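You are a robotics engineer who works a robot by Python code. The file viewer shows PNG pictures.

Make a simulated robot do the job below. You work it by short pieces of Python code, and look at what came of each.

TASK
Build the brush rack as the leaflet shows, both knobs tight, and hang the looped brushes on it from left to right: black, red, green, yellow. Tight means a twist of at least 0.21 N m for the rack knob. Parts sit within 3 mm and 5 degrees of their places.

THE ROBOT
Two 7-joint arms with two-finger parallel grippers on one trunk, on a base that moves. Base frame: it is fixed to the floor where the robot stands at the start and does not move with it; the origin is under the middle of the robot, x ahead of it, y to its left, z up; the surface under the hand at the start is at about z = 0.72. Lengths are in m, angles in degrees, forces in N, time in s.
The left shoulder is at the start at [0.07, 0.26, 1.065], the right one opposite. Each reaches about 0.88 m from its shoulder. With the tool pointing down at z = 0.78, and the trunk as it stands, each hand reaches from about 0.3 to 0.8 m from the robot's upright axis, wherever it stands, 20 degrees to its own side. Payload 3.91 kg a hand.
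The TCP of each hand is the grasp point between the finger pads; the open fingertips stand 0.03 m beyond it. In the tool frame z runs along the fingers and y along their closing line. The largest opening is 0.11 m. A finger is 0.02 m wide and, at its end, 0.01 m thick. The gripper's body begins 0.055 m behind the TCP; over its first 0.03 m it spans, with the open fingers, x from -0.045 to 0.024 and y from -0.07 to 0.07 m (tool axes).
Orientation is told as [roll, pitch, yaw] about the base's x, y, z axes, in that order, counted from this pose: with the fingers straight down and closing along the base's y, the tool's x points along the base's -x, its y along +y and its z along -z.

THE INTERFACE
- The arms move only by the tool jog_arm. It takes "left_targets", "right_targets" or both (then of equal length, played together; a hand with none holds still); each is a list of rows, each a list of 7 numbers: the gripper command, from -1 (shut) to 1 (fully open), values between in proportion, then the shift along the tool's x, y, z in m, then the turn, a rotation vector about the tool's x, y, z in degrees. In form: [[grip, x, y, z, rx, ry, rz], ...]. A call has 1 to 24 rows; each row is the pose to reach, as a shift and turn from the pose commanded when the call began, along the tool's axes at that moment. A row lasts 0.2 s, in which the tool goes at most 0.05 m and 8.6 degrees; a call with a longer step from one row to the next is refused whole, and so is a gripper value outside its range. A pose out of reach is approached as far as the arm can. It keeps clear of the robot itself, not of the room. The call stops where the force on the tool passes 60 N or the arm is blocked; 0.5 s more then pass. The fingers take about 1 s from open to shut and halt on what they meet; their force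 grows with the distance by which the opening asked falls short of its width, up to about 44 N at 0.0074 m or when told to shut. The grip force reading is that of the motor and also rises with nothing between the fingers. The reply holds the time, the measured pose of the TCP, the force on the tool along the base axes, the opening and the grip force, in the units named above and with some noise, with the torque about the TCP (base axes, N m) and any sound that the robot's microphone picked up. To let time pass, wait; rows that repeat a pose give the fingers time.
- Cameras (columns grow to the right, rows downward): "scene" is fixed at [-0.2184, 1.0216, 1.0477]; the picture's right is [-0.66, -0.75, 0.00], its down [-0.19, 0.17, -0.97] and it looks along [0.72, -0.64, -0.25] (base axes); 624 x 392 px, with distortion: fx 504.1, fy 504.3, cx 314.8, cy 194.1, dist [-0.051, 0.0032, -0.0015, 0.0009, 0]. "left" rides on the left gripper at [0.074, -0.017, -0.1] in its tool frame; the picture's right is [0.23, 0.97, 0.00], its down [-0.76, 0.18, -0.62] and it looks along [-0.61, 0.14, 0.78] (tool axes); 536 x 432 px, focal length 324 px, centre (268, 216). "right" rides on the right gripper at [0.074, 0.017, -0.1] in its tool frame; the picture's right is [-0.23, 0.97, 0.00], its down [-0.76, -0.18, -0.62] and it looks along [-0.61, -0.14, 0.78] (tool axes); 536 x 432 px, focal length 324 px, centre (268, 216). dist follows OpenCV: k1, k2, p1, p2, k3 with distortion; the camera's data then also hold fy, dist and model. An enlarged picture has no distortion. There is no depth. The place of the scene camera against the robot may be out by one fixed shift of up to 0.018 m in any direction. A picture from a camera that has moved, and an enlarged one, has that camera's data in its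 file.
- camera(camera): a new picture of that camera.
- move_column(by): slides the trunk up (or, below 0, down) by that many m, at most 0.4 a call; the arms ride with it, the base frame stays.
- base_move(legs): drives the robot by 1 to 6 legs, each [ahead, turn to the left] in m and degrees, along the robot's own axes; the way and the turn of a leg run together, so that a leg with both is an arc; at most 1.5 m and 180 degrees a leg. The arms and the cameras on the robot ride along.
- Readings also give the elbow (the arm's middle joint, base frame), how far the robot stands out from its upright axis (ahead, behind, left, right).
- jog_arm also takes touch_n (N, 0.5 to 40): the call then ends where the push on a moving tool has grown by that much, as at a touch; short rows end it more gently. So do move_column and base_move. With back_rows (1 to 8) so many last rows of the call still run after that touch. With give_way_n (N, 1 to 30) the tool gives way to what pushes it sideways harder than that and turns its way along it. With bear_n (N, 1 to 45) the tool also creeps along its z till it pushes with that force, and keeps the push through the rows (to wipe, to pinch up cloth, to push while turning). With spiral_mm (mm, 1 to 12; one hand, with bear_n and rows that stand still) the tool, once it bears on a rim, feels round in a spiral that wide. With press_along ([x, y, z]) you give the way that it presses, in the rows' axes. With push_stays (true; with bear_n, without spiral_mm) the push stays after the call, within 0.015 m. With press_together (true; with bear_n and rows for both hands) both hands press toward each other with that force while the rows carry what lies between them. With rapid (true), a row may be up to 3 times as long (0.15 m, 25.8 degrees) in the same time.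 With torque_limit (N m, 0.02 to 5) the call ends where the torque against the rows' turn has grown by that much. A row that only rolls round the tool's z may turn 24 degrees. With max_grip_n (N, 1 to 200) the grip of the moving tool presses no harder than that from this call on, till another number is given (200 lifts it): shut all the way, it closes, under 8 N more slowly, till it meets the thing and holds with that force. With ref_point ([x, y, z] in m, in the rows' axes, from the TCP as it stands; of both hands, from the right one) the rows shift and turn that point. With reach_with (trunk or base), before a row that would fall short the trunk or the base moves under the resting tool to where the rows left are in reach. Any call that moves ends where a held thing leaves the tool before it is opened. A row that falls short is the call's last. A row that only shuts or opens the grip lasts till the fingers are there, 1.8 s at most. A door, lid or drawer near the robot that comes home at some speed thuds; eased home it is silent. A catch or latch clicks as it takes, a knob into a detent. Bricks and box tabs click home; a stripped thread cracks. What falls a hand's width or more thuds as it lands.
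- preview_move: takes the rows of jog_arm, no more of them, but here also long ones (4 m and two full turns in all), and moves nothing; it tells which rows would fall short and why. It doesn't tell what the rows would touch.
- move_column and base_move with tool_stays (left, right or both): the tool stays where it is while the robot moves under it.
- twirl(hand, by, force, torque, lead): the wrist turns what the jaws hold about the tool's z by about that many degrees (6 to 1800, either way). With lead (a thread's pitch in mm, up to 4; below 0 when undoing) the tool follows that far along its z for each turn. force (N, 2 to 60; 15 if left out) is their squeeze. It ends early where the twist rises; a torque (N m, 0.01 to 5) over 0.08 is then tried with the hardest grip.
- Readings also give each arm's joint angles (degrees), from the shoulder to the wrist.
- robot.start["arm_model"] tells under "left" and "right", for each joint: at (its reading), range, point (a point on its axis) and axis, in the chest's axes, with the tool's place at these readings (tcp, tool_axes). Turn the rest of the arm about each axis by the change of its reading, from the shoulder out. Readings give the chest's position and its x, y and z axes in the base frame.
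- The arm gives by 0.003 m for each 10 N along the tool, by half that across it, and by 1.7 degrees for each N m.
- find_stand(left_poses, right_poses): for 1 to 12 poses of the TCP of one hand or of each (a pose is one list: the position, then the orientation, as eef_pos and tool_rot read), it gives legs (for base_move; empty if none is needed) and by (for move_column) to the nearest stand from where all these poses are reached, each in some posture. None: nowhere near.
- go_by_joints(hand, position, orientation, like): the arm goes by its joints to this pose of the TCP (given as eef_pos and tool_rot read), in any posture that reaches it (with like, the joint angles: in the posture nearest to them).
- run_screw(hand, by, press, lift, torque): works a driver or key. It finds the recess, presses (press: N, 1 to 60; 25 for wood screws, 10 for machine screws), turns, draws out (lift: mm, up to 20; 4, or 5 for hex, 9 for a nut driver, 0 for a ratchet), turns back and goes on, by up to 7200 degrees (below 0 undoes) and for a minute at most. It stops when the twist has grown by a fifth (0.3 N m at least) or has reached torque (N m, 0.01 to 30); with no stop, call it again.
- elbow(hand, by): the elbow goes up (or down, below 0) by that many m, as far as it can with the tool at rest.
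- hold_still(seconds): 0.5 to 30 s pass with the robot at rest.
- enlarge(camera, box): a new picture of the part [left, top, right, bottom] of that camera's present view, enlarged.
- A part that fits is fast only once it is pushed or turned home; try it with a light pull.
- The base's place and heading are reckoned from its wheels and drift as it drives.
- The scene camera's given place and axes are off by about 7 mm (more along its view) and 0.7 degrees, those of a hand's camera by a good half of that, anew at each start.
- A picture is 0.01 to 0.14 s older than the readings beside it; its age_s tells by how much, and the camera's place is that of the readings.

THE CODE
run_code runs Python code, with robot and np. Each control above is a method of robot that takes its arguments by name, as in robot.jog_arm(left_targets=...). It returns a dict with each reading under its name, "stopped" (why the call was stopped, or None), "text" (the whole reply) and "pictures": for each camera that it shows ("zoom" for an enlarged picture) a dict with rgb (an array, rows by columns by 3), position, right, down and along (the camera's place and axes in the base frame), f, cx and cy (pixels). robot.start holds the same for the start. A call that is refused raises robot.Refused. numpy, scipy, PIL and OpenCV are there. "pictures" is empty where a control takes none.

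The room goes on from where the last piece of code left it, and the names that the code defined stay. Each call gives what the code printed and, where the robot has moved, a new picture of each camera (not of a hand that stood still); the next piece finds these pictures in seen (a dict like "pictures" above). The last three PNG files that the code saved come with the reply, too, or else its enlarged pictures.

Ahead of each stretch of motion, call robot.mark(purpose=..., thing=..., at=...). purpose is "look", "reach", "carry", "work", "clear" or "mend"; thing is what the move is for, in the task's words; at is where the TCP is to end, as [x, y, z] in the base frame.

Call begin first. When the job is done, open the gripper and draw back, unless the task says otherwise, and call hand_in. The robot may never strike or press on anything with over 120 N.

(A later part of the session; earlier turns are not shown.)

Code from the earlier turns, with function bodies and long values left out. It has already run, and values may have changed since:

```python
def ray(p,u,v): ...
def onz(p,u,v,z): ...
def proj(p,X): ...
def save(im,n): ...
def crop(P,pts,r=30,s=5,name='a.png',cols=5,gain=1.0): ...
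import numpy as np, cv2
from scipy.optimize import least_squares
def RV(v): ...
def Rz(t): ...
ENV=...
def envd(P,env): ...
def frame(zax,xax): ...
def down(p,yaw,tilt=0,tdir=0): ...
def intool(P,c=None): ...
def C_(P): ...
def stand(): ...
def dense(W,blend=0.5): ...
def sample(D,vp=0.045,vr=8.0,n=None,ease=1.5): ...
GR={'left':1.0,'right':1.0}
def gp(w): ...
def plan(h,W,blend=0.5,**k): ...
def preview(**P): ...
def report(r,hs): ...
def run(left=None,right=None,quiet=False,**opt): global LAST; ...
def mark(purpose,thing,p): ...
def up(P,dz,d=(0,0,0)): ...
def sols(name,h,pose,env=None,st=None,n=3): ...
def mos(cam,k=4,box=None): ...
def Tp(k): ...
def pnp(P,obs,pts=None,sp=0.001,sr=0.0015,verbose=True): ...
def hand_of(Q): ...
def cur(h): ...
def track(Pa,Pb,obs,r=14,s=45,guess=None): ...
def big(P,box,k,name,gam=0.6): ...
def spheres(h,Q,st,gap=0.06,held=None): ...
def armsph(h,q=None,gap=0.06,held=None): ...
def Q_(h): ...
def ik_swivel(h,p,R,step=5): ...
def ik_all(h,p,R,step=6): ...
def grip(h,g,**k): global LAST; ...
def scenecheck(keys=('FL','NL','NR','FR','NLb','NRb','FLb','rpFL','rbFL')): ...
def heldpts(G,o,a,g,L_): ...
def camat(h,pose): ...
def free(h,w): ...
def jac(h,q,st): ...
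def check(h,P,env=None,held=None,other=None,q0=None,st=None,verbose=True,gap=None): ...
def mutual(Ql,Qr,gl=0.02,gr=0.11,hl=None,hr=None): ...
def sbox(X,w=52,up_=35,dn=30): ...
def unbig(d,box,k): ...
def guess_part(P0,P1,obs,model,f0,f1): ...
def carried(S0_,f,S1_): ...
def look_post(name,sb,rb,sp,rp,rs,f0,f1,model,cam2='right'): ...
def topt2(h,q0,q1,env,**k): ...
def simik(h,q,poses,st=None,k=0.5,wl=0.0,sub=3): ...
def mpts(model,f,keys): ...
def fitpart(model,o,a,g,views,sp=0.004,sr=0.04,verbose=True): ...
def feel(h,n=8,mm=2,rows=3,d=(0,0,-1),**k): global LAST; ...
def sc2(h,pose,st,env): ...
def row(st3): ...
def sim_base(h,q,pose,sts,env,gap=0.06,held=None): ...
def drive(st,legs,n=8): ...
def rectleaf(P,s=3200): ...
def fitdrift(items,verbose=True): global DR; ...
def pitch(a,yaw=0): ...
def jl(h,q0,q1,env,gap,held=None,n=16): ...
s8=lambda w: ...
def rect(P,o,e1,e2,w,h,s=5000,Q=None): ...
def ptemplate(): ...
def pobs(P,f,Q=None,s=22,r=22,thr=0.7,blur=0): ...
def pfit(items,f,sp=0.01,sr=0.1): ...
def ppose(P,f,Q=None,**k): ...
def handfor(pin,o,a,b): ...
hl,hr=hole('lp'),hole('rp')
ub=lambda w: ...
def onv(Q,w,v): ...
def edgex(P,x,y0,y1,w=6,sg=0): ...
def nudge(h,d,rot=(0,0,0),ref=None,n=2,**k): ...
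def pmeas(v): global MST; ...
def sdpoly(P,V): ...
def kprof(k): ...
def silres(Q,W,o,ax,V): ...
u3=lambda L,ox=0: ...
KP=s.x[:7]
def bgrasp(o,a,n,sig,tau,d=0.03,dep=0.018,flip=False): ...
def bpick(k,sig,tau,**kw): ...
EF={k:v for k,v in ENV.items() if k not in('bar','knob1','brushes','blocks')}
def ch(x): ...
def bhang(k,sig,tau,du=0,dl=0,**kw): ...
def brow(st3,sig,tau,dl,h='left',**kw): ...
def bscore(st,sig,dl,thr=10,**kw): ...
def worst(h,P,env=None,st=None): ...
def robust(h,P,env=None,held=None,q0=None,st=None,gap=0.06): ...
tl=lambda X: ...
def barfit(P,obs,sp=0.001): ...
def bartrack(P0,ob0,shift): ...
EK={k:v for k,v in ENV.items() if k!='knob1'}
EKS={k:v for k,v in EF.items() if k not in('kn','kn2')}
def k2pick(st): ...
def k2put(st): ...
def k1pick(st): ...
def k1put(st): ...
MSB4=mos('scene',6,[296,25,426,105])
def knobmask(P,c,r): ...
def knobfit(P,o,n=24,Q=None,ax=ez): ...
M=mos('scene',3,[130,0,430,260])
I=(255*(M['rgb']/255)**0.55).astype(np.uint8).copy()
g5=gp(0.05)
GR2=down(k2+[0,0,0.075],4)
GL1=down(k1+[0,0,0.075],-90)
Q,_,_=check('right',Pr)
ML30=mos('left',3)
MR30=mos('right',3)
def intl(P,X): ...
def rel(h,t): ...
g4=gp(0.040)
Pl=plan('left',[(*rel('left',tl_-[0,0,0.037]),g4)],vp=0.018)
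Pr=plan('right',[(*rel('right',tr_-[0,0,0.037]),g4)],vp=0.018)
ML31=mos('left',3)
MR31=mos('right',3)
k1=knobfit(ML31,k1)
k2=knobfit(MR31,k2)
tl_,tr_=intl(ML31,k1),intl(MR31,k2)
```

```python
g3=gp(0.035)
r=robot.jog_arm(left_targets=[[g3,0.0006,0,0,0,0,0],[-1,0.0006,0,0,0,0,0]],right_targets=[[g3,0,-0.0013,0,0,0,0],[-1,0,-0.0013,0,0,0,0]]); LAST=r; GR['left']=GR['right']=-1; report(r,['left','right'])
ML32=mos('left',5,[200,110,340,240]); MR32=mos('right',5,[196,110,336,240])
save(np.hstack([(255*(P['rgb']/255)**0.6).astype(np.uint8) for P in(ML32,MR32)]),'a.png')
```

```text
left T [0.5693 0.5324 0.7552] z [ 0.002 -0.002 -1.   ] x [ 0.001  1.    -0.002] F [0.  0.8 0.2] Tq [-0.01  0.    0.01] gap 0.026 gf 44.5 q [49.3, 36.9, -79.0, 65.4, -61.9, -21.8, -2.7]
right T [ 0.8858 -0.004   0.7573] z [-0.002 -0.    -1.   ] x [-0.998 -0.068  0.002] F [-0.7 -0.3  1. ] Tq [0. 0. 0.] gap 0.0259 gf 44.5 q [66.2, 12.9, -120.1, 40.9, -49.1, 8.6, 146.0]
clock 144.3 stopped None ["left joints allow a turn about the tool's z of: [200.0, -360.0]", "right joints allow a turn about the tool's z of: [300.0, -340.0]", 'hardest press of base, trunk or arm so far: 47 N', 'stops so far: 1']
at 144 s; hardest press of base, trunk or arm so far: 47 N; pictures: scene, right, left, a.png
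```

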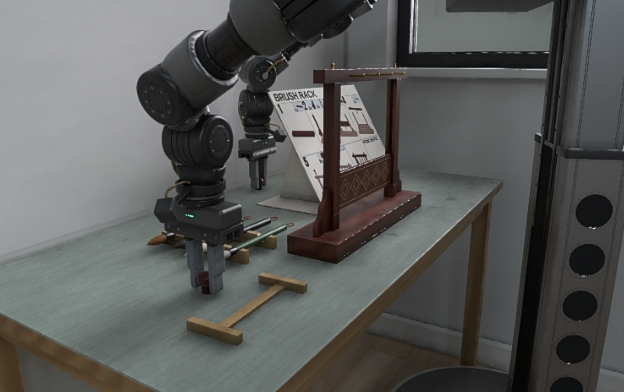

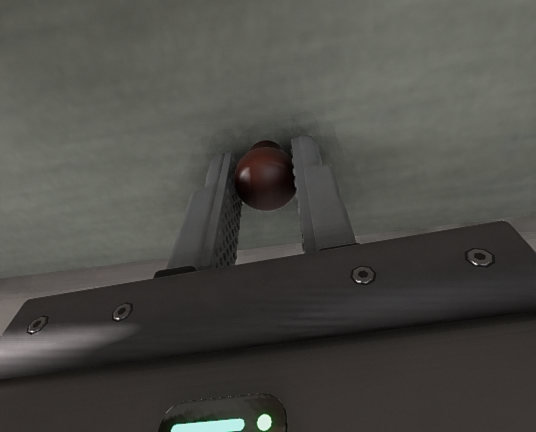

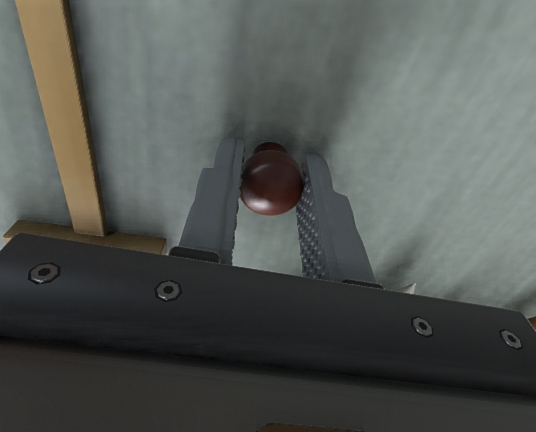

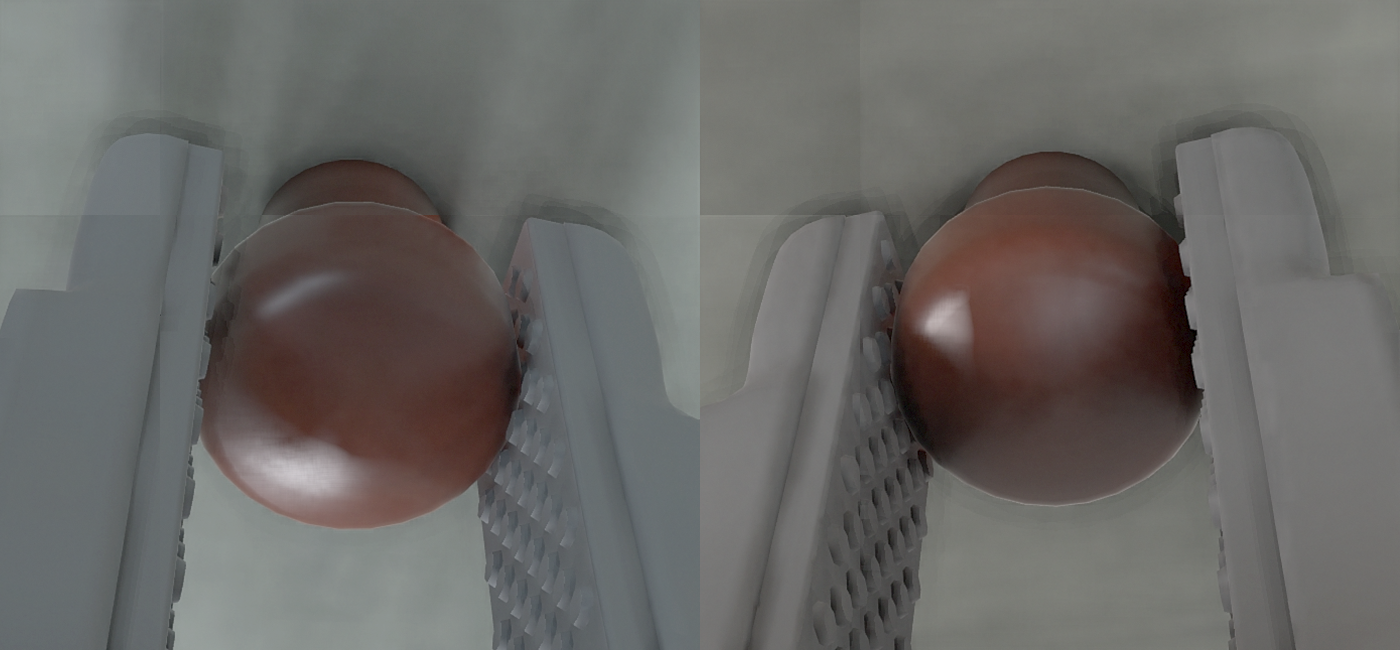

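```python
def kinhand(P,W,z0):
    T=intool(P); V=kprof(KP)
    def f(x): ax=RV(np.array([x[3],x[4],0]))@np.array([0,0,-1.]); return np.r_[silres(T,W,x[:3],ax,V)*1e4,(x[2]-z0)/0.0006,x[3:]/0.03]
    s=least_squares(f,[0.0003,0.0003,z0,0.003,0.003],x_scale=[.001,.001,.001,.01,.01],diff_step=1e-3); print('bottom in tool',(s.x[:3]*1000).round(2),'tilt deg',np.degrees(s.x[3:]).round(1),'res',(np.abs(s.fun[:-3]).max()/10).round(2)); return s.x
xl=kinhand(ML32,[(350,159),(300,173),(400,173),(270,203),(435,208),(365,202),(280,216),(450,230),(235,252),(495,278),(355,529),(270,508),(440,507),(215,455),(490,458)],0.035)
xr=kinhand(MR32,[(350,151),(300,165),(400,167),(272,197),(432,200),(350,186),(280,202),(430,205),(225,243),(470,235),(355,506),(280,488),(430,488),(235,455),(485,440)],0.037)
HK=np.array([[0,0,0.025,0.014]])
st1=stand(); LEG=[[-0.165,-7]]; sts=drive(st1,LEG); st2=sts[-1]; print(np.round(st2,3))
def ride(G,sa,sb):
    f=carried((np.array([sa[0],sa[1],sa[3]]),Rz(np.radians(sa[2]))),(G[0],G[1][:,0],G[1][:,2]),(np.array([sb[0],sb[1],sb[3]]),Rz(np.radians(sb[2])))); return f[0],frame(f[2],f[1])
for y in(-90,-45,0,45,90,135,180):
    sols('L %d'%y,'left',down([*hl[:2],1.09],y),EKS,st2,1); sols('R %d'%y,'right',down([*hr[:2],1.09],y),EKS,st2,1)
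print(ride(down([*hl[:2],1.12],0),st2,st1)[0],ride(down([*hr[:2],1.12],0),st2,st1)[0])
```

```text
bottom in tool [-0.98  0.3  35.73] tilt deg [-1.1 -1.9] res 2.2
bottom in tool [-1.63 -0.35 38.68] tilt deg [0.4 1.3] res 2.01
[ 0.089 -0.037 15.388  0.27 ]
L -90            hand 0.098 [114, 23, -123, 113, -60, 11, 71] 24 | 
R -90            hand 0.098 [112, 8, -116, 120, -60, 9, -55] 24 | 
L -45            hand 0.098 [114, 23, -123, 113, -60, 11, 116] 24 | 
R -45            hand 0.098 [112, 8, -116, 120, -60, 9, -100] 24 | 
L 0              hand 0.098 [108, 25, -114, 112, -69, 9, 159] 13 | 
R 0              hand 0.098 [112, 8, -116, 120, -60, 9, -145] 24 | 
L 45             hand 0.098 [115, 22, -126, 113, -57, 12, -153] 19 | 
R 45             hand 0.098 [101, 11, -100, 119, -78, 6, 168] 4 | 
L 90             hand 0.098 [114, 23, -123, 113, -60, 11, -109] 24 | 
R 90             hand 0.098 [112, 8, -116, 120, -60, 9, 125] 24 | 
L 135            hand 0.098 [114, 23, -123, 113, -60, 11, -64] 24 | 
R 135            hand 0.098 [112, 8, -116, 120, -60, 9, 80] 24 | 
L 180            hand 0.098 [114, 23, -123, 113, -60, 11, -19] 24 | 
R 180            hand 0.098 [112, 8, -116, 120, -60, 9, 35] 24 | 
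[0.6233 0.3732 1.12  ] [0.656  0.1049 1.12  ]
at 144 s; hardest press of base, trunk or arm so far: 47 N; pictures: none, as the robot has not moved
```

```python
def silres(Q,W,o,ax,V):
    R_=[ray(Q,*w) for w in W]; c=R_[0][0]; D=np.array([d for _,d in R_]); t0=D@(o+ax*0.015-c)
    X=c+(t0[:,None]+np.linspace(-0.03,0.03,601))[...,None]*D[:,None]-o; z=X@ax; r=np.linalg.norm(X-z[...,None]*ax,axis=-1); return sdpoly(np.stack([r,z],-1),V).min(1)
def lsq(f,x0,h,it=15):
    x=np.array(x0,float); h=np.array(h,float)
    for i in range(it):
        r=f(x); J=np.array([(f(x+e)-f(x-e))/2 for e in np.diag(h)]).T; dx=np.linalg.lstsq(J,-r,rcond=None)[0]; x=x+0.7*dx*h
    return x,f(x)
WL=[(350,159),(300,173),(400,173),(270,203),(435,208),(365,202),(280,216),(450,230),(235,252),(495,278),(355,529),(270,508),(440,507),(215,455),(490,458)]
WR=[(350,151),(300,165),(400,167),(272,197),(432,200),(350,186),(280,202),(430,205),(225,243),(470,235),(355,506),(280,488),(430,488),(235,455),(485,440)]
def kinhand(P,W,z0,st=0.03):
    T=intool(P); V=kprof(KP); inner=np.array([0]*5+[1]*5+[0]*5,bool)
    def f(x):
        ax=RV(np.array([x[3],x[4],0]))@np.array([0,0,-1.]); H=[(r,z) for r,z in V if z>0.012]; Vh=np.array(H)
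        return np.r_[silres(T,W[:5],x[:3],ax,V)*1e4,silres(T,W[5:],x[:3],ax,Vh)*1e4,(x[2]-z0)/0.0006,x[3:]/st]
    x,r=lsq(f,[0,0,z0,0,0],[1e-4]*3+[3e-3]*2); print('bottom in tool',(x[:3]*1000).round(2),'tilt deg',np.degrees(x[3:]).round(1),'res',(r[:-3]/10).round(2)); return x
for st in(0.03,0.001): xl=kinhand(ML32,WL,0.035,st); xr=kinhand(MR32,WR,0.037,st)
```

```text
bottom in tool [-0.2  -0.14 36.01] tilt deg [0.9 1.3] res [ 0.13  0.04 -0.03 -0.1  -0.04  0.06  0.17 -0.02 -0.15 -0.08  0.32  0.09  0.17 -0.4  -0.41]
bottom in tool [-0.5  -0.14 36.82] tilt deg [0.8 0.2] res [ 0.16  0.13 -0.07 -0.15 -0.11 -0.02 -0.04 -0.06  0.07 -0.08  0.24 -0.07  0.15 -0.32 -0.19]
bottom in tool [-0.32  0.02 35.76] tilt deg [0.  0.1] res [ 0.27  0.23  0.08  0.07 -0.05 -0.14 -0.05 -0.12 -0.33 -0.12  0.32  0.08  0.18 -0.42 -0.35]
bottom in tool [-0.55  0.03 36.84] tilt deg [0. 0.] res [ 0.16  0.2  -0.12 -0.03 -0.22 -0.02 -0.08 -0.02 -0.01 -0.02  0.25 -0.07  0.17 -0.36 -0.11]
at 144 s; hardest press of base, trunk or arm so far: 47 N; pictures: none, as the robot has not moved
```

```python
for E_ in(ENV,EF,EK,EKS): E_.pop('knob1',None)
WLp=ride(down([hl[0],hl[1],1.115],-165),st2,st1); WRp=down([0.735,-0.005,1.12],70); print(WLp[0],ride(WRp,st1,st2)[0])
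Pl=plan('left',[(*up(cur('left'),0.12),-1),(*WLp,-1)],blend=[(0.7,0.6)],vp=0.04)
Pr=plan('right',[(*down(k2+[0,0,0.17],5),-1),(*down([0.872,-0.006,1.01],20),-1),(*down([0.83,-0.005,1.11],42),-1),(*WRp,-1)],vp=0.04)
n=max(len(Pl),len(Pr))
Pl=plan('left',[(*up(cur('left'),0.12),-1),(*WLp,-1)],blend=[(0.7,0.6)],vp=0.04,n=n)
Pr=plan('right',[(*down(k2+[0,0,0.17],5),-1),(*down([0.872,-0.006,1.01],20),-1),(*down([0.83,-0.005,1.11],42),-1),(*WRp,-1)],vp=0.04,n=n)
Ql,_,_=check('left',Pl,held=HK,gap=0.026); Qr_,_,_=check('right',Pr,held=HK,gap=0.026); robust('left',Pl); robust('right',Pr); print(mutual(Ql,Qr_,0.026,0.026)); preview(left=Pl,right=Pr)
for h,q in(('left',Ql[-1]),('right',Qr_[-1])): print(h,'ride',[int(1000*(envd(spheres(h,q[None],s,0.026,HK)[0][0],ENV)-spheres(h,q[None],s,0.026,HK)[1]).min()) for s in sts])
g=cv2.cvtColor(MSB4['rgb'],cv2.COLOR_RGB2GRAY).astype(float); col=g[231:263,214:230].mean(1); col-=cv2.GaussianBlur(col[:,None],(1,0),0,sigmaY=3)[:,0] if 0 else col.mean()
F=np.abs(np.fft.rfft((col-col.mean())*np.hanning(len(col)),2048)); fr=np.fft.rfftfreq(2048); i=np.argmax(F*(fr>0.15)); Q=C_(MSB4); print('pitch mm',(onv(Q,(222,240),hl[1])[2]-onv(Q,(222,240+1/fr[i]),hl[1])[2])*1000)
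```

```text
[0.6233 0.3732 1.115 ] [ 0.5728 -0.1179  1.12  ]
check left rows 15 end q [ 106.   27. -105.  112.  -78.   10.   -6.] margin 2 (j5)
   arm [198, 206, 208, 208, 209, 209, 216, 224, 234, 246, 260, 275, 291, 304, 304]
   hand [77, 106, 136, 166, 158, 144, 133, 123, 118, 119, 125, 136, 150, 164, 169]
   fing [15, 31, 54, 81, 109, 138, 166, 160, 145, 135, 125, 118, 115, 118, 120]
   held [9, 29, 50, 76, 103, 132, 160, 167, 148, 134, 124, 116, 113, 115, 117]
check right rows 15 end q [ 110.   31. -107.  123.  -75.   10.  133.] margin 3 (j5)
   arm [35, 30, 27, 26, 28, 33, 41, 53, 70, 90, 112, 117, 119, 121, 122]
   hand [26, 26, 25, 16, 26, 27, 29, 35, 44, 58, 76, 98, 123, 147, 156]
   fing [19, 53, 64, 64, 66, 68, 72, 80, 88, 93, 96, 96, 96, 99, 100]
   held [13, 47, 62, 63, 65, 69, 75, 84, 91, 95, 97, 95, 91, 93, 95]
   k 0.05 arm min 0.198 end [ 103.   28. -100.  111.  -82.    9.   -7.] margin [ 67.  51.  47.  33.   2.  92. 160.]
   k 0.5 arm min 0.198 end [ 106.   27. -105.  112.  -78.   10.   -6.] margin [ 64.  50.  42.  32.   2.  92. 159.]
   k 1.5 arm min 0.198 end [ 111.   26. -113.  113.  -70.   12.   -5.] margin [ 59.  49.  34.  31.   6.  93. 159.]
   k 0.05 arm min 0.031 end [ 108.   31. -106.  123.  -77.   10.  133.] margin [ 62.  38.  28.  21.   6. 104.  19.]
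   k 0.5 arm min 0.026 end [ 110.   31. -107.  123.  -75.   10.  133.] margin [ 60.  38.  31.  21.   3. 105.  23.]
   k 1.5 arm min 0.019 end [ 113.   30. -113.  123.  -70.   11.  133.] margin [ 57.  38.  34.  21.   3. 104.  26.]
[0.486 0.487 0.483 0.473 0.458 0.441 0.423 0.403 0.383 0.36  0.337 0.312 0.284 0.262 0.255]
preview: every row is in reach
left ride [100, 84, 70, 58, 46, 35, 29, 29]
right ride [99, 106, 114, 124, 108, 96, 88, 86]
pitch mm 1.004306146297651
at 144 s; hardest press of base, trunk or arm so far: 47 N; pictures: scene
```

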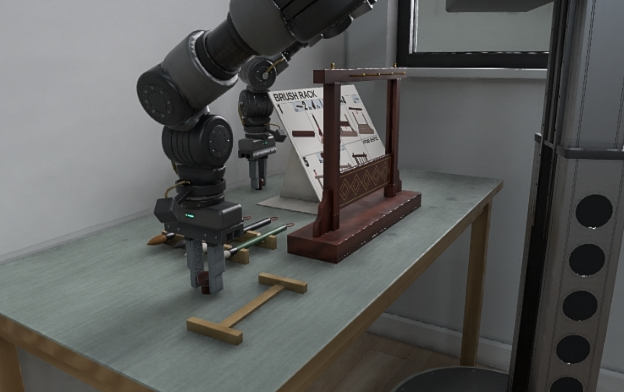

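```python
mark('carry','knobs',[hl[0],hl[1],1.082]); r=run(left=Pl,right=Pr)
if r['stopped'] is None and r['left_finger_gap']>0.02 and r['right_finger_gap']>0.02:
    r=robot.base_move(legs=LEG); LAST=r; EP=4; report(r,['left','right']); print(np.round(stand(),4))
    MLb=mos('left',4); MRb=mos('right',4); MSB5=mos('scene',6,[296,5,426,95])
    save(np.vstack([cv2.resize(P['rgb'],None,fx=.7,fy=.7) for P in(MLb,MRb)]),'a.png'); big(MSB5,[0,0,780,540],2,'b.png')
```

```text
left T [0.6246 0.3743 1.1165] z [ 0.001  0.003 -1.   ] x [0.926 0.378 0.002] F [-0.1 -0.4 -0.2] Tq [-0.01 -0.01  0.  ] gap 0.026 gf 43.8 q [110.8, 25.9, -112.6, 112.4, -70.9, 12.2, -5.3]
right T [ 0.7336 -0.0036  1.1212] z [ 0.004 -0.002 -1.   ] x [-0.339 -0.941  0.   ] F [-0.5 -0.2  1.1] Tq [-0.03  0.02 -0.02] gap 0.0259 gf 43.9 q [113.1, 29.8, -112.8, 123.4, -70.2, 10.7, 133.8]
clock 147.8 stopped None ["left joints allow a turn about the tool's z of: [170.0, -180.0]", "right joints allow a turn about the tool's z of: [30.0, -300.0]", 'hardest press of base, trunk or arm so far: 47 N', 'stops so far: 1']
left T [0.5029 0.2727 1.1172] z [ 0.     0.001 -1.   ] x [0.964 0.268 0.   ] F [-0.1 -0.4  0. ] Tq [ 0.    0.01 -0.01] gap 0.026 gf 43.9 q [110.7, 25.9, -112.6, 112.2, -70.9, 12.3, -5.4]
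right T [ 0.5681 -0.1167  1.1218] z [ 0.004 -0.001 -1.   ] x [-0.449 -0.894 -0.001] F [ 0.3 -0.7 -0.7] Tq [0.04 0.03 0.02] gap 0.0259 gf 44.1 q [113.1, 29.8, -112.8, 123.5, -70.2, 10.7, 133.9]
clock 149.8 stopped None ['hardest press of base, trunk or arm so far: 47 N', 'stops so far: 1']
[ 0.085  -0.0402 15.6614  0.2703]
at 150 s; hardest press of base, trunk or arm so far: 47 N; pictures: scene, right, left, a.png, b.png
```

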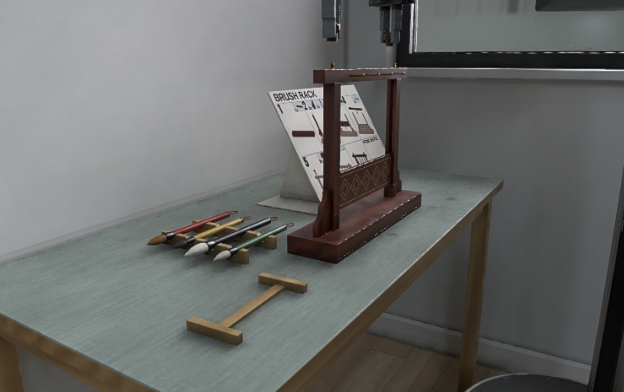

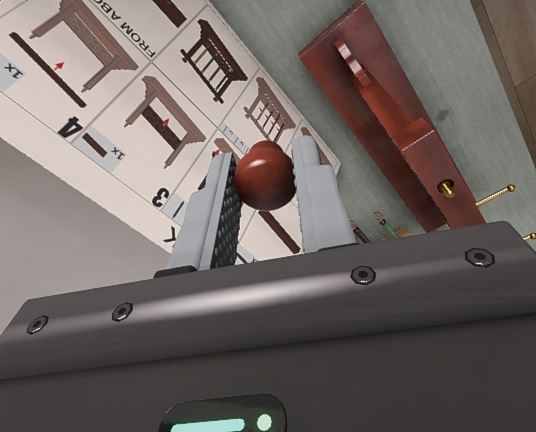

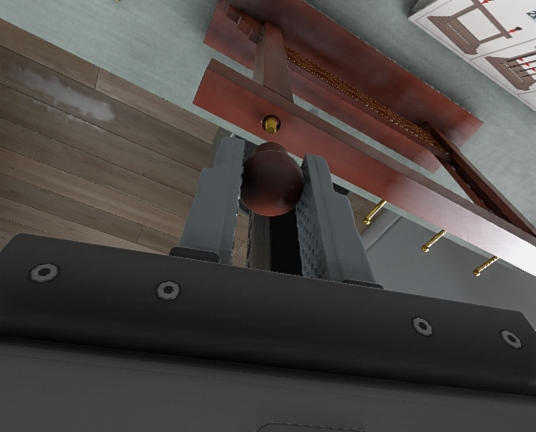

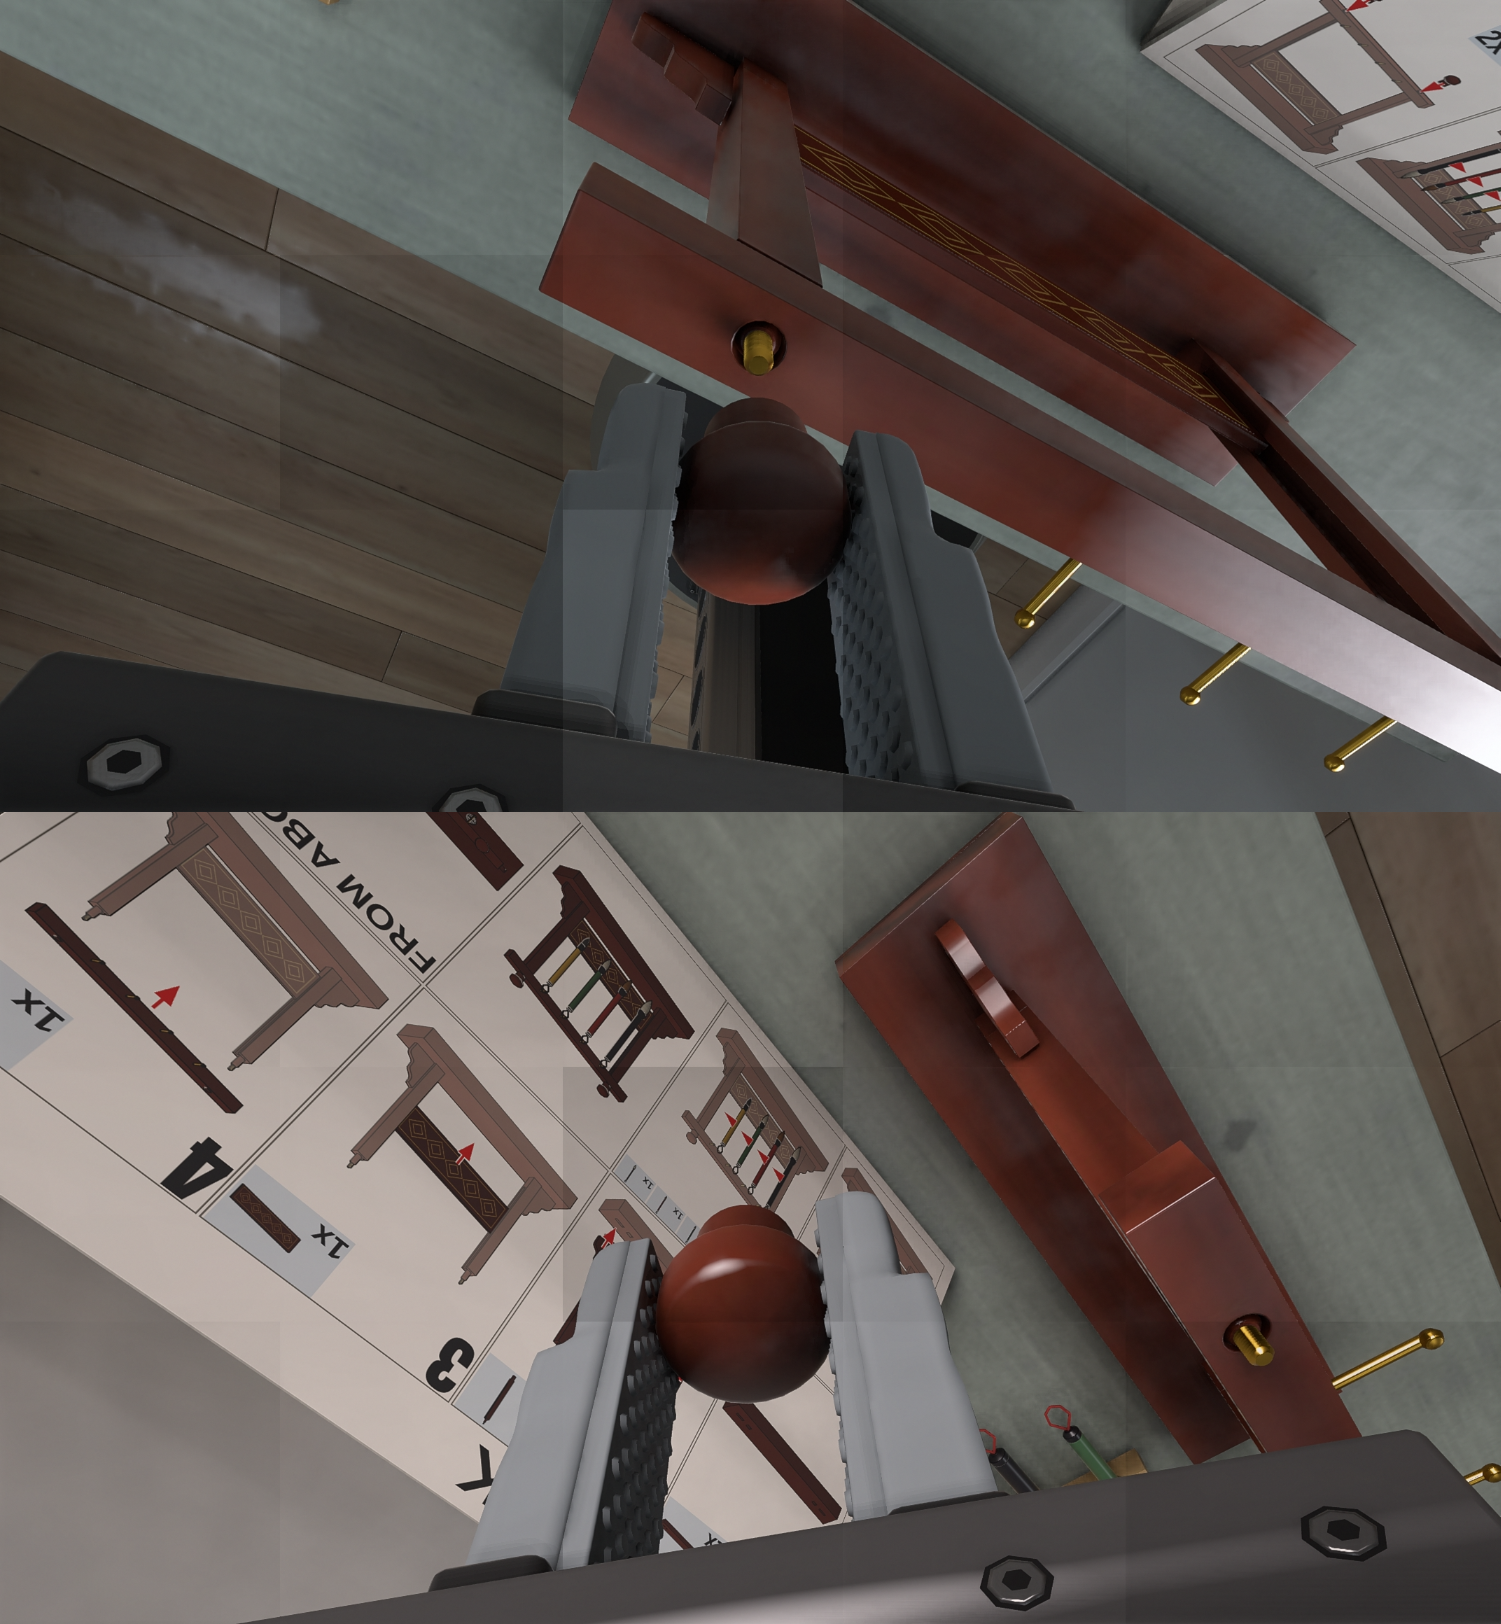

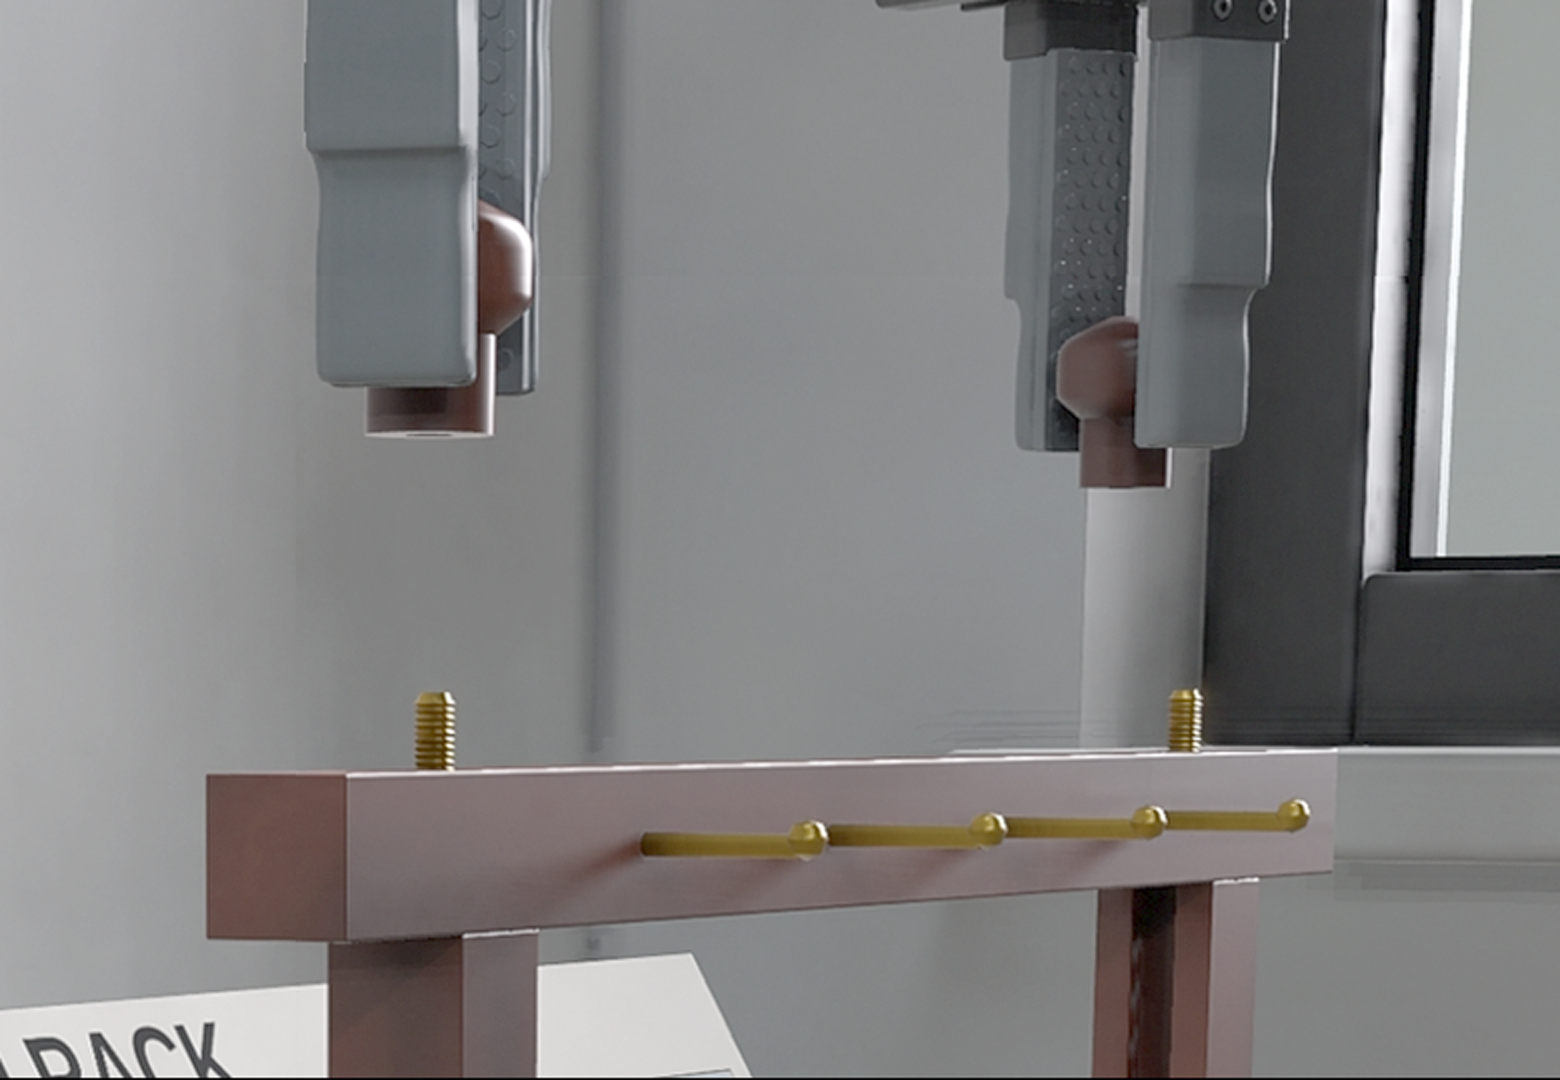

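```python
s7=lambda x,y:((x+.5)/.7-.5,(y+.5)/.7-.5)
SL=np.array([hl[0],hl[1],1.046]); SR=np.array([hr[0],hr[1],1.046])
oL={'NL':s7(570,118),'FR':s7(1356,345),'NR':s7(1215,486),'st':s7(759,364)}; oR={'FR':s7(841,164),'FL':s7(1196,652),'st':s7(1259,544)}
crop(MLb,list(oL.values()),r=30,s=5,name='a.png',cols=4,gain=1.6); crop(MRb,list(oR.values()),r=30,s=5,name='b.png',cols=4,gain=1.6)
fitdrift([(MLb,[Tp('NL'),Tp('FR'),Tp('NR'),SL],list(oL.values())),(MRb,[Tp('FR'),Tp('FL'),SR],list(oR.values()))])
Q=C_(MLb); X=onz(Q,*oL['st'],1.046); print('stud by left cam',X.round(4),'in tool',(intl(MLb,X)*1000).round(1)); p,R=hand_of(Q); print('knob bottom',(p+R@[-0.0003,0,0.0358]).round(4),cur('left')[0].round(4))
Qs=C_(MSB5); print('scene: knob',onv(Qs,ub((430.5,434)),(p+R@[0,0,0.0358])[1]).round(4),'stud',onv(Qs,ub((435,692)),hl[1]).round(4))
```

```text
left n 4 rms 0.83 max 1.5 noise [ 0.3 -0.1 -0.7 -2.1  2.1 -0.6]
right n 3 rms 0.82 max 1.3 noise [ 0.4  0.3 -1.8 -1.2 -0.6 -0. ]
drift [ 1.3057  1.1555 12.6617] sd [0.64 0.77 1.17] stand [ 0.0888 -0.0374 15.2891  0.2703]
stud by left cam [0.5077 0.2716 1.046 ] in tool [-0.8  0.9 71.1]
knob bottom [0.508  0.2724 1.0813] [0.5087 0.2728 1.1172]
scene: knob [0.508  0.2725 1.0803] stud [0.5079 0.271  1.0459]
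at 150 s; hardest press of base, trunk or arm so far: 47 N; pictures: a.png, b.png
```

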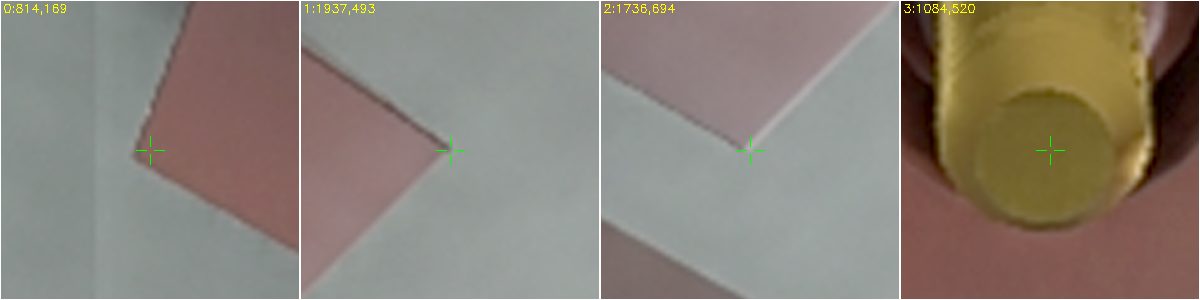

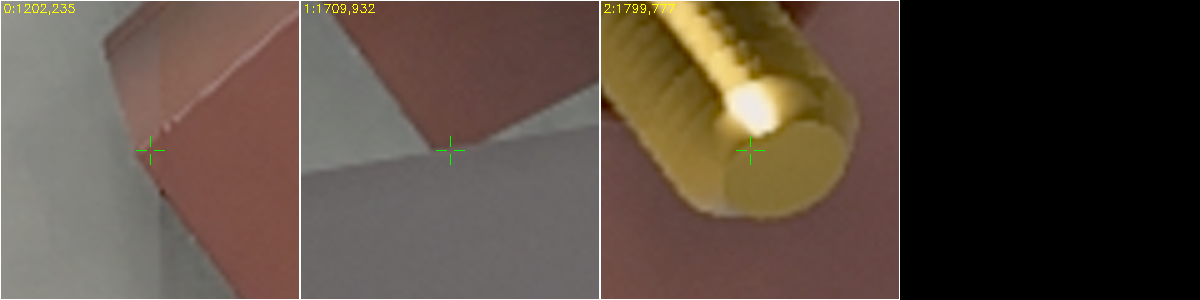

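```python
oL.update(NL=(811,170.5),st=(1083,521.3)); oR={'FR':(1199,236),'FL':(1710,936),'st':(1805.6,780.8)}
fitdrift([(MLb,[Tp('NL'),Tp('FR'),Tp('NR'),SL],list(oL.values())),(MRb,[Tp('FR'),Tp('FL'),SR],list(oR.values()))])
Qa=pnp(MLb,oL,{'st':SL}); TL={'a':s7(580,191),'b':s7(540,290),'c':s7(594,163),'p1':s7(1025,620),'p2':s7(1190,696),'p3':s7(1334,763)}
XL={k:onz(Qa,*v,{'a':1.0355,'b':1.0355,'c':1.0135}.get(k,1.026)) for k,v in TL.items()}; print({k:v.round(4).tolist() for k,v in XL.items()})
p,R=cur('left'); mark('carry','left knob',[hl[0],hl[1],1.081])
r=run(left=plan('left',[(p+[-0.0002,-0.0011,-0.032],R,-1)],vp=0.014))
MLc=mos('left',4); MSB6=mos('scene',6,[296,5,426,95]); big(MSB6,[100,230,340,450],5,'b.png')
Q=C_(MLc); g={k:proj(Q,XL[k]) for k in XL}; t=track(MLb,MLc,TL,r=12,s=25,guess=g); print(list(t)); Qc=pnp(MLc,t,XL,sp=0.002); p,R=hand_of(Qc); print('knob bottom - stud mm',((p+R@[-0.0003,0,0.0358]-SL)*1000).round(2))
```

```text
left n 4 rms 0.41 max 0.8 noise [ 0.3 -0.2 -0.1 -1.5  2.5  0.4]
right n 3 rms 0.35 max 0.7 noise [ 0.3 -0.1  0.   0.8  0.4  0.6]
drift [ 1.3639  1.4486 12.1672] sd [0.58 0.75 1.12] stand [ 0.0889 -0.0372 15.2608  0.2703]
pnp shift mm [ 0.3251 -0.1327 -0.0926] deg [-0.1007  0.1509  0.0213] res [0.6 0.3 0.2 0.4]
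{'a': [0.5184, 0.315, 1.0355], 'b': [0.497, 0.3151, 1.0355], 'c': [0.5182, 0.3152, 1.0135], 'p1': [0.4701, 0.1661, 1.026], 'p2': [0.4703, 0.1045, 1.026], 'p3': [0.4702, 0.0424, 1.026]}
left T [0.511  0.2718 1.0845] z [-0.001 -0.001 -1.   ] x [ 0.965  0.261 -0.001] F [ 0.1 -0.1 -0.3] Tq [ 0.01  0.03 -0.03] gap 0.026 gf 43.7 q [107.0, 25.4, -113.6, 111.5, -69.5, 8.6, -5.7]
clock 150.9 stopped None ["left joints allow a turn about the tool's z of: [170.0, -180.0]", 'hardest press of base, trunk or arm so far: 47 N', 'stops so far: 1']
['a', 'b', 'c', 'p1', 'p2']
pnp shift mm [ 0.0373 -2.053   0.8479] deg [-0.0045  0.0282 -0.0046] res [0.3 0.  0.4 0.2 0.2]
knob bottom - stud mm [ 2.12 -0.77  3.69]
at 151 s; hardest press of base, trunk or arm so far: 47 N; pictures: scene, left, b.png
```

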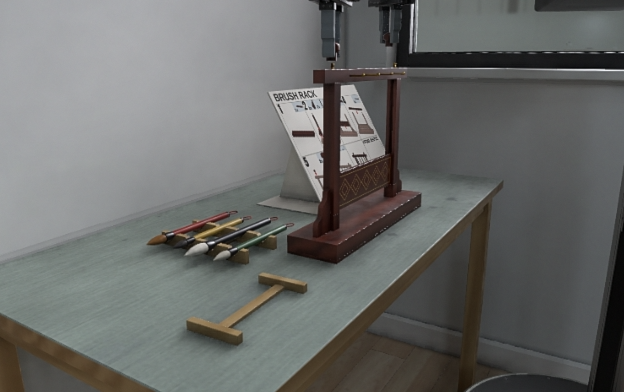

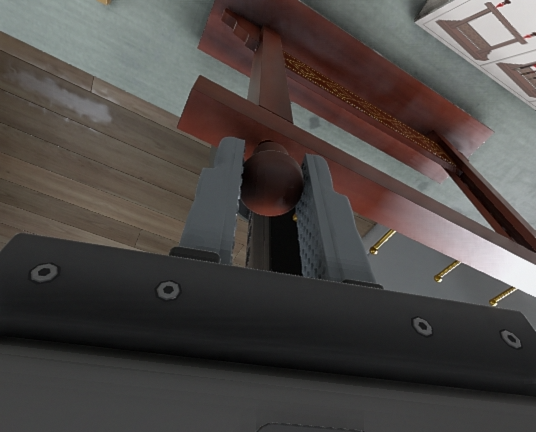

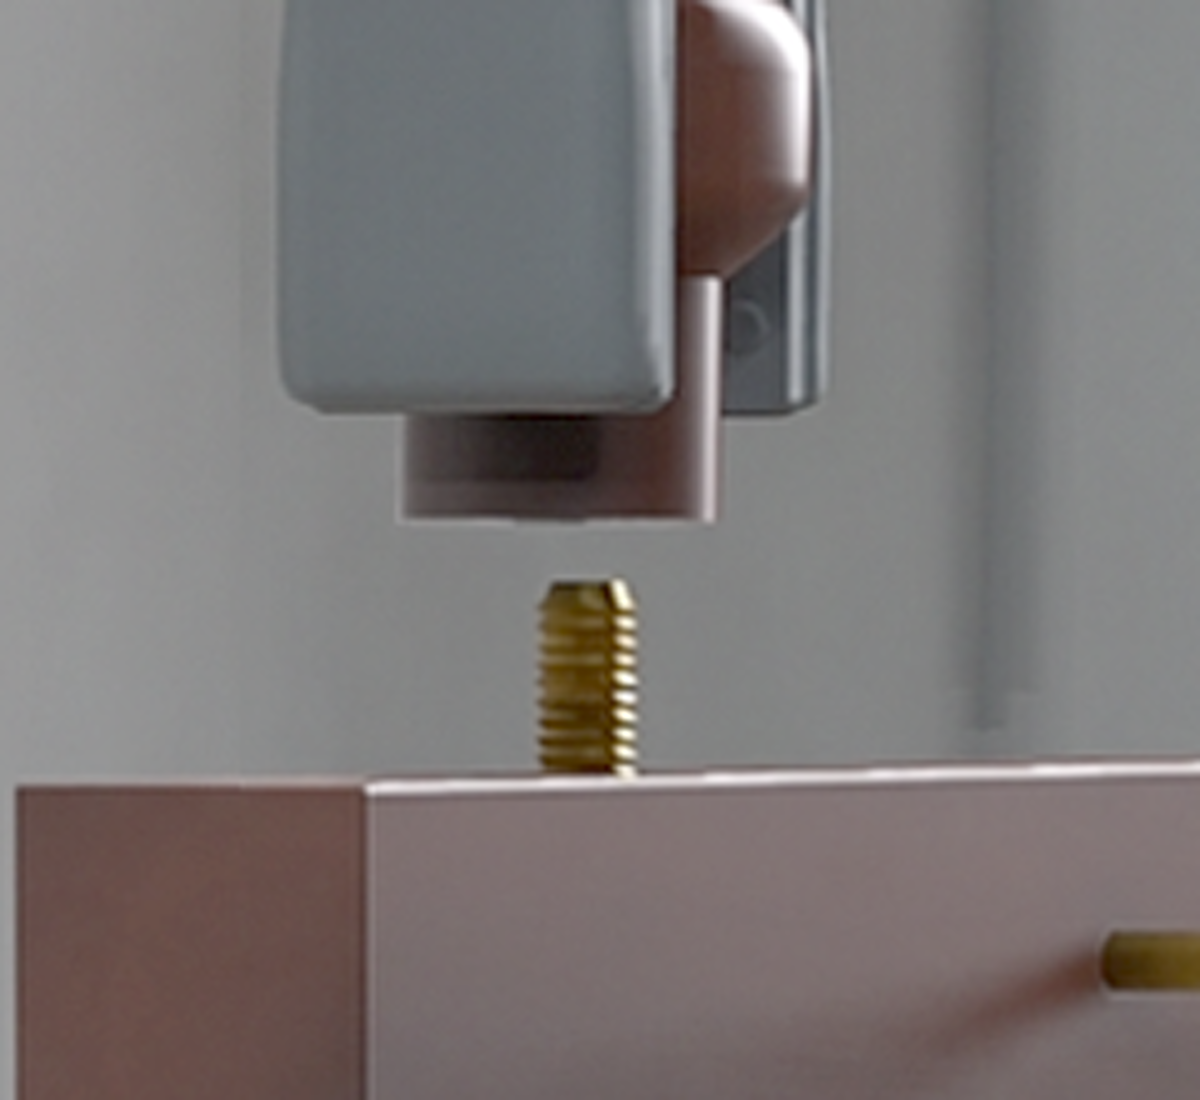

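```python
def kmeas(h,Pref,T_,X_,S_,kin,box):
    P=mos(h,4); Q=C_(P); g={k:proj(Q,X_[k]) for k in X_}; t=track(Pref,P,T_,r=12,s=25,guess=g); Qc=pnp(P,t,X_,sp=0.002); p,R=hand_of(Qc); e=p+R@kin-S_; print('knob bottom - stud mm',(e*1000).round(2),'lateral',round(1000*(e@[0.876,0.482,0]),2))
    M=mos('scene',6,[296,5,426,95]); big(M,box,5,'b.png'); return e
TLc={k:t[k] for k in t}; XLc={k:XL[k] for k in t}
nudge('left',[-0.0018,0.0005,-0.0015],touch_n=3)
e=kmeas('left',MLc,TLc,XLc,SL,[-0.0003,0,0.0358],[100,230,340,450])
```

```text
left T [0.5089 0.272  1.083 ] z [-0.002 -0.001 -1.   ] x [ 0.965  0.262 -0.002] F [0.3 0.6 0. ] Tq [-0.01 -0.01 -0.02] gap 0.026 gf 43.8 q [106.7, 25.6, -113.7, 111.9, -69.4, 8.1, -5.5]
clock 151.7 stopped None ["left joints allow a turn about the tool's z of: [170.0, -180.0]", 'hardest press of base, trunk or arm so far: 47 N', 'stops so far: 1']
pnp shift mm [-1.6031 -1.6928 -0.3138] deg [-0.0141 -0.0249  0.069 ] res [0.1 0.1 0.5 0.3 0.2]
knob bottom - stud mm [-0.25 -0.25  0.84] lateral -0.34
at 152 s; hardest press of base, trunk or arm so far: 47 N; pictures: scene, b.png
```

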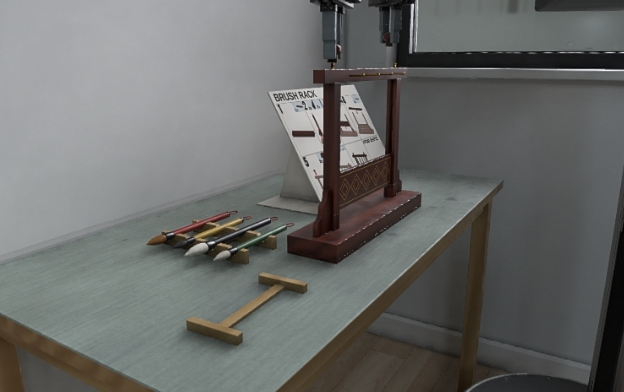

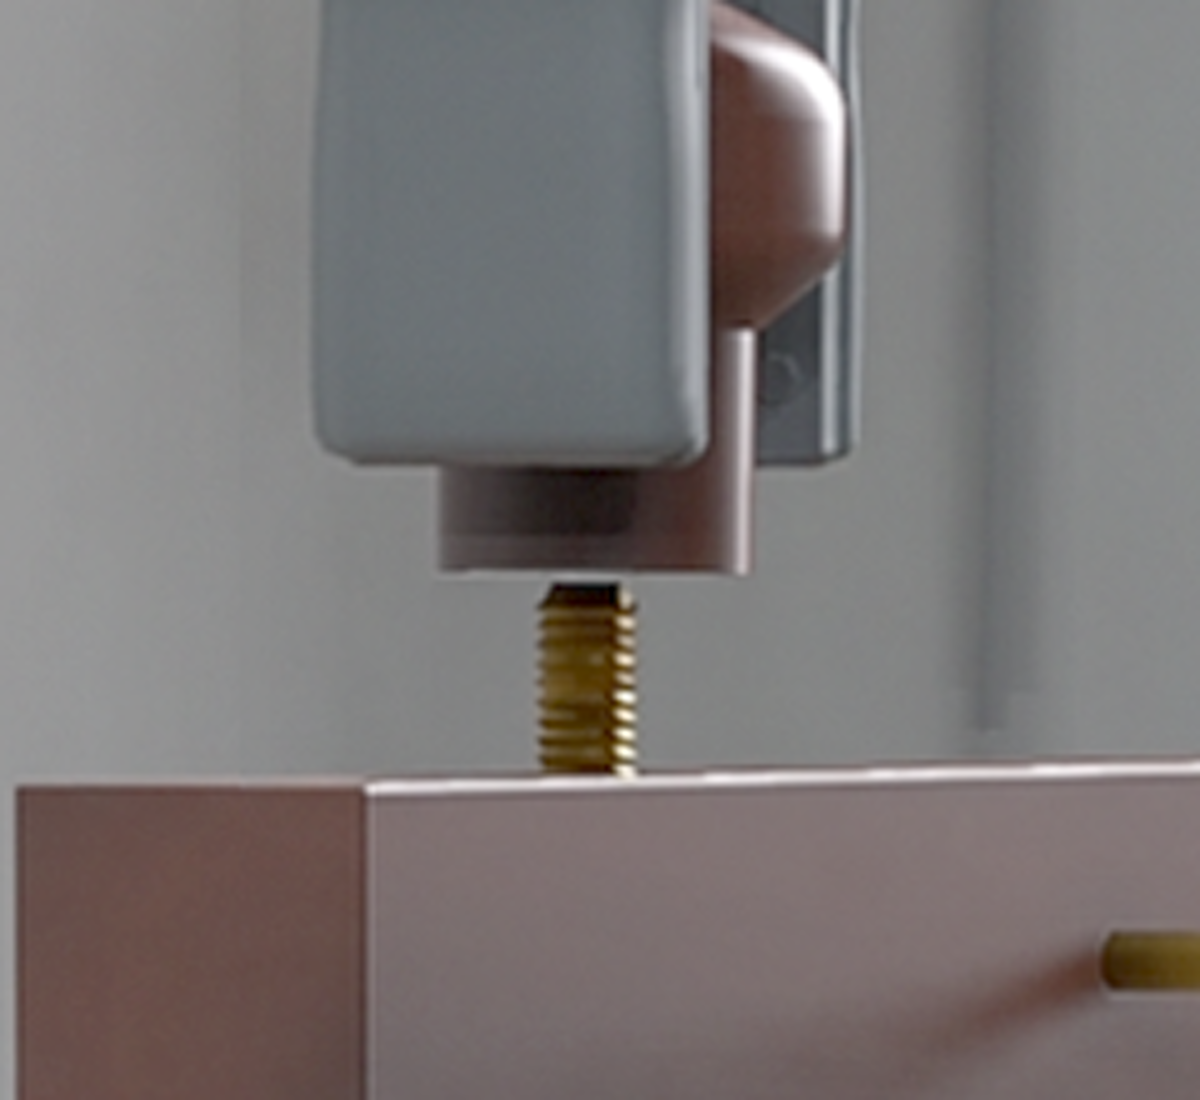

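```python
p,R=cur('left')
r=run(left=[(p+[0.0001,0.0001,-z],R,-1) for z in np.arange(0.001,0.0111,0.001)],touch_n=3)
M=mos('scene',6,[296,5,426,95]); big(M,[100,230,340,450],5,'b.png')
```

```text
left T [0.5097 0.2735 1.0756] z [-0.001 -0.004 -1.   ] x [ 0.965  0.261 -0.002] F [ 0.5 -0.5  0.2] Tq [-0.12  0.02  0.  ] gap 0.026 gf 43.8 q [105.9, 25.7, -113.9, 111.7, -69.0, 7.3, -5.9]
clock 154.0 stopped stopped in row 9 (left hand): the force on the tool changed by as much as was asked; the commanded pose now lies on the row's line, as far along as the tool got ["left joints allow a turn about the tool's z of: [170.0, -180.0]", 'hardest press of base, trunk or arm so far: 47 N', 'stops so far: 1', "stopped in row 9 (left hand): the force on the tool changed by as much as was asked; the commanded pose now lies on the row's line, as far along as the tool got"]
at 154 s; hardest press of base, trunk or arm so far: 47 N; pictures: scene, left, b.png
```

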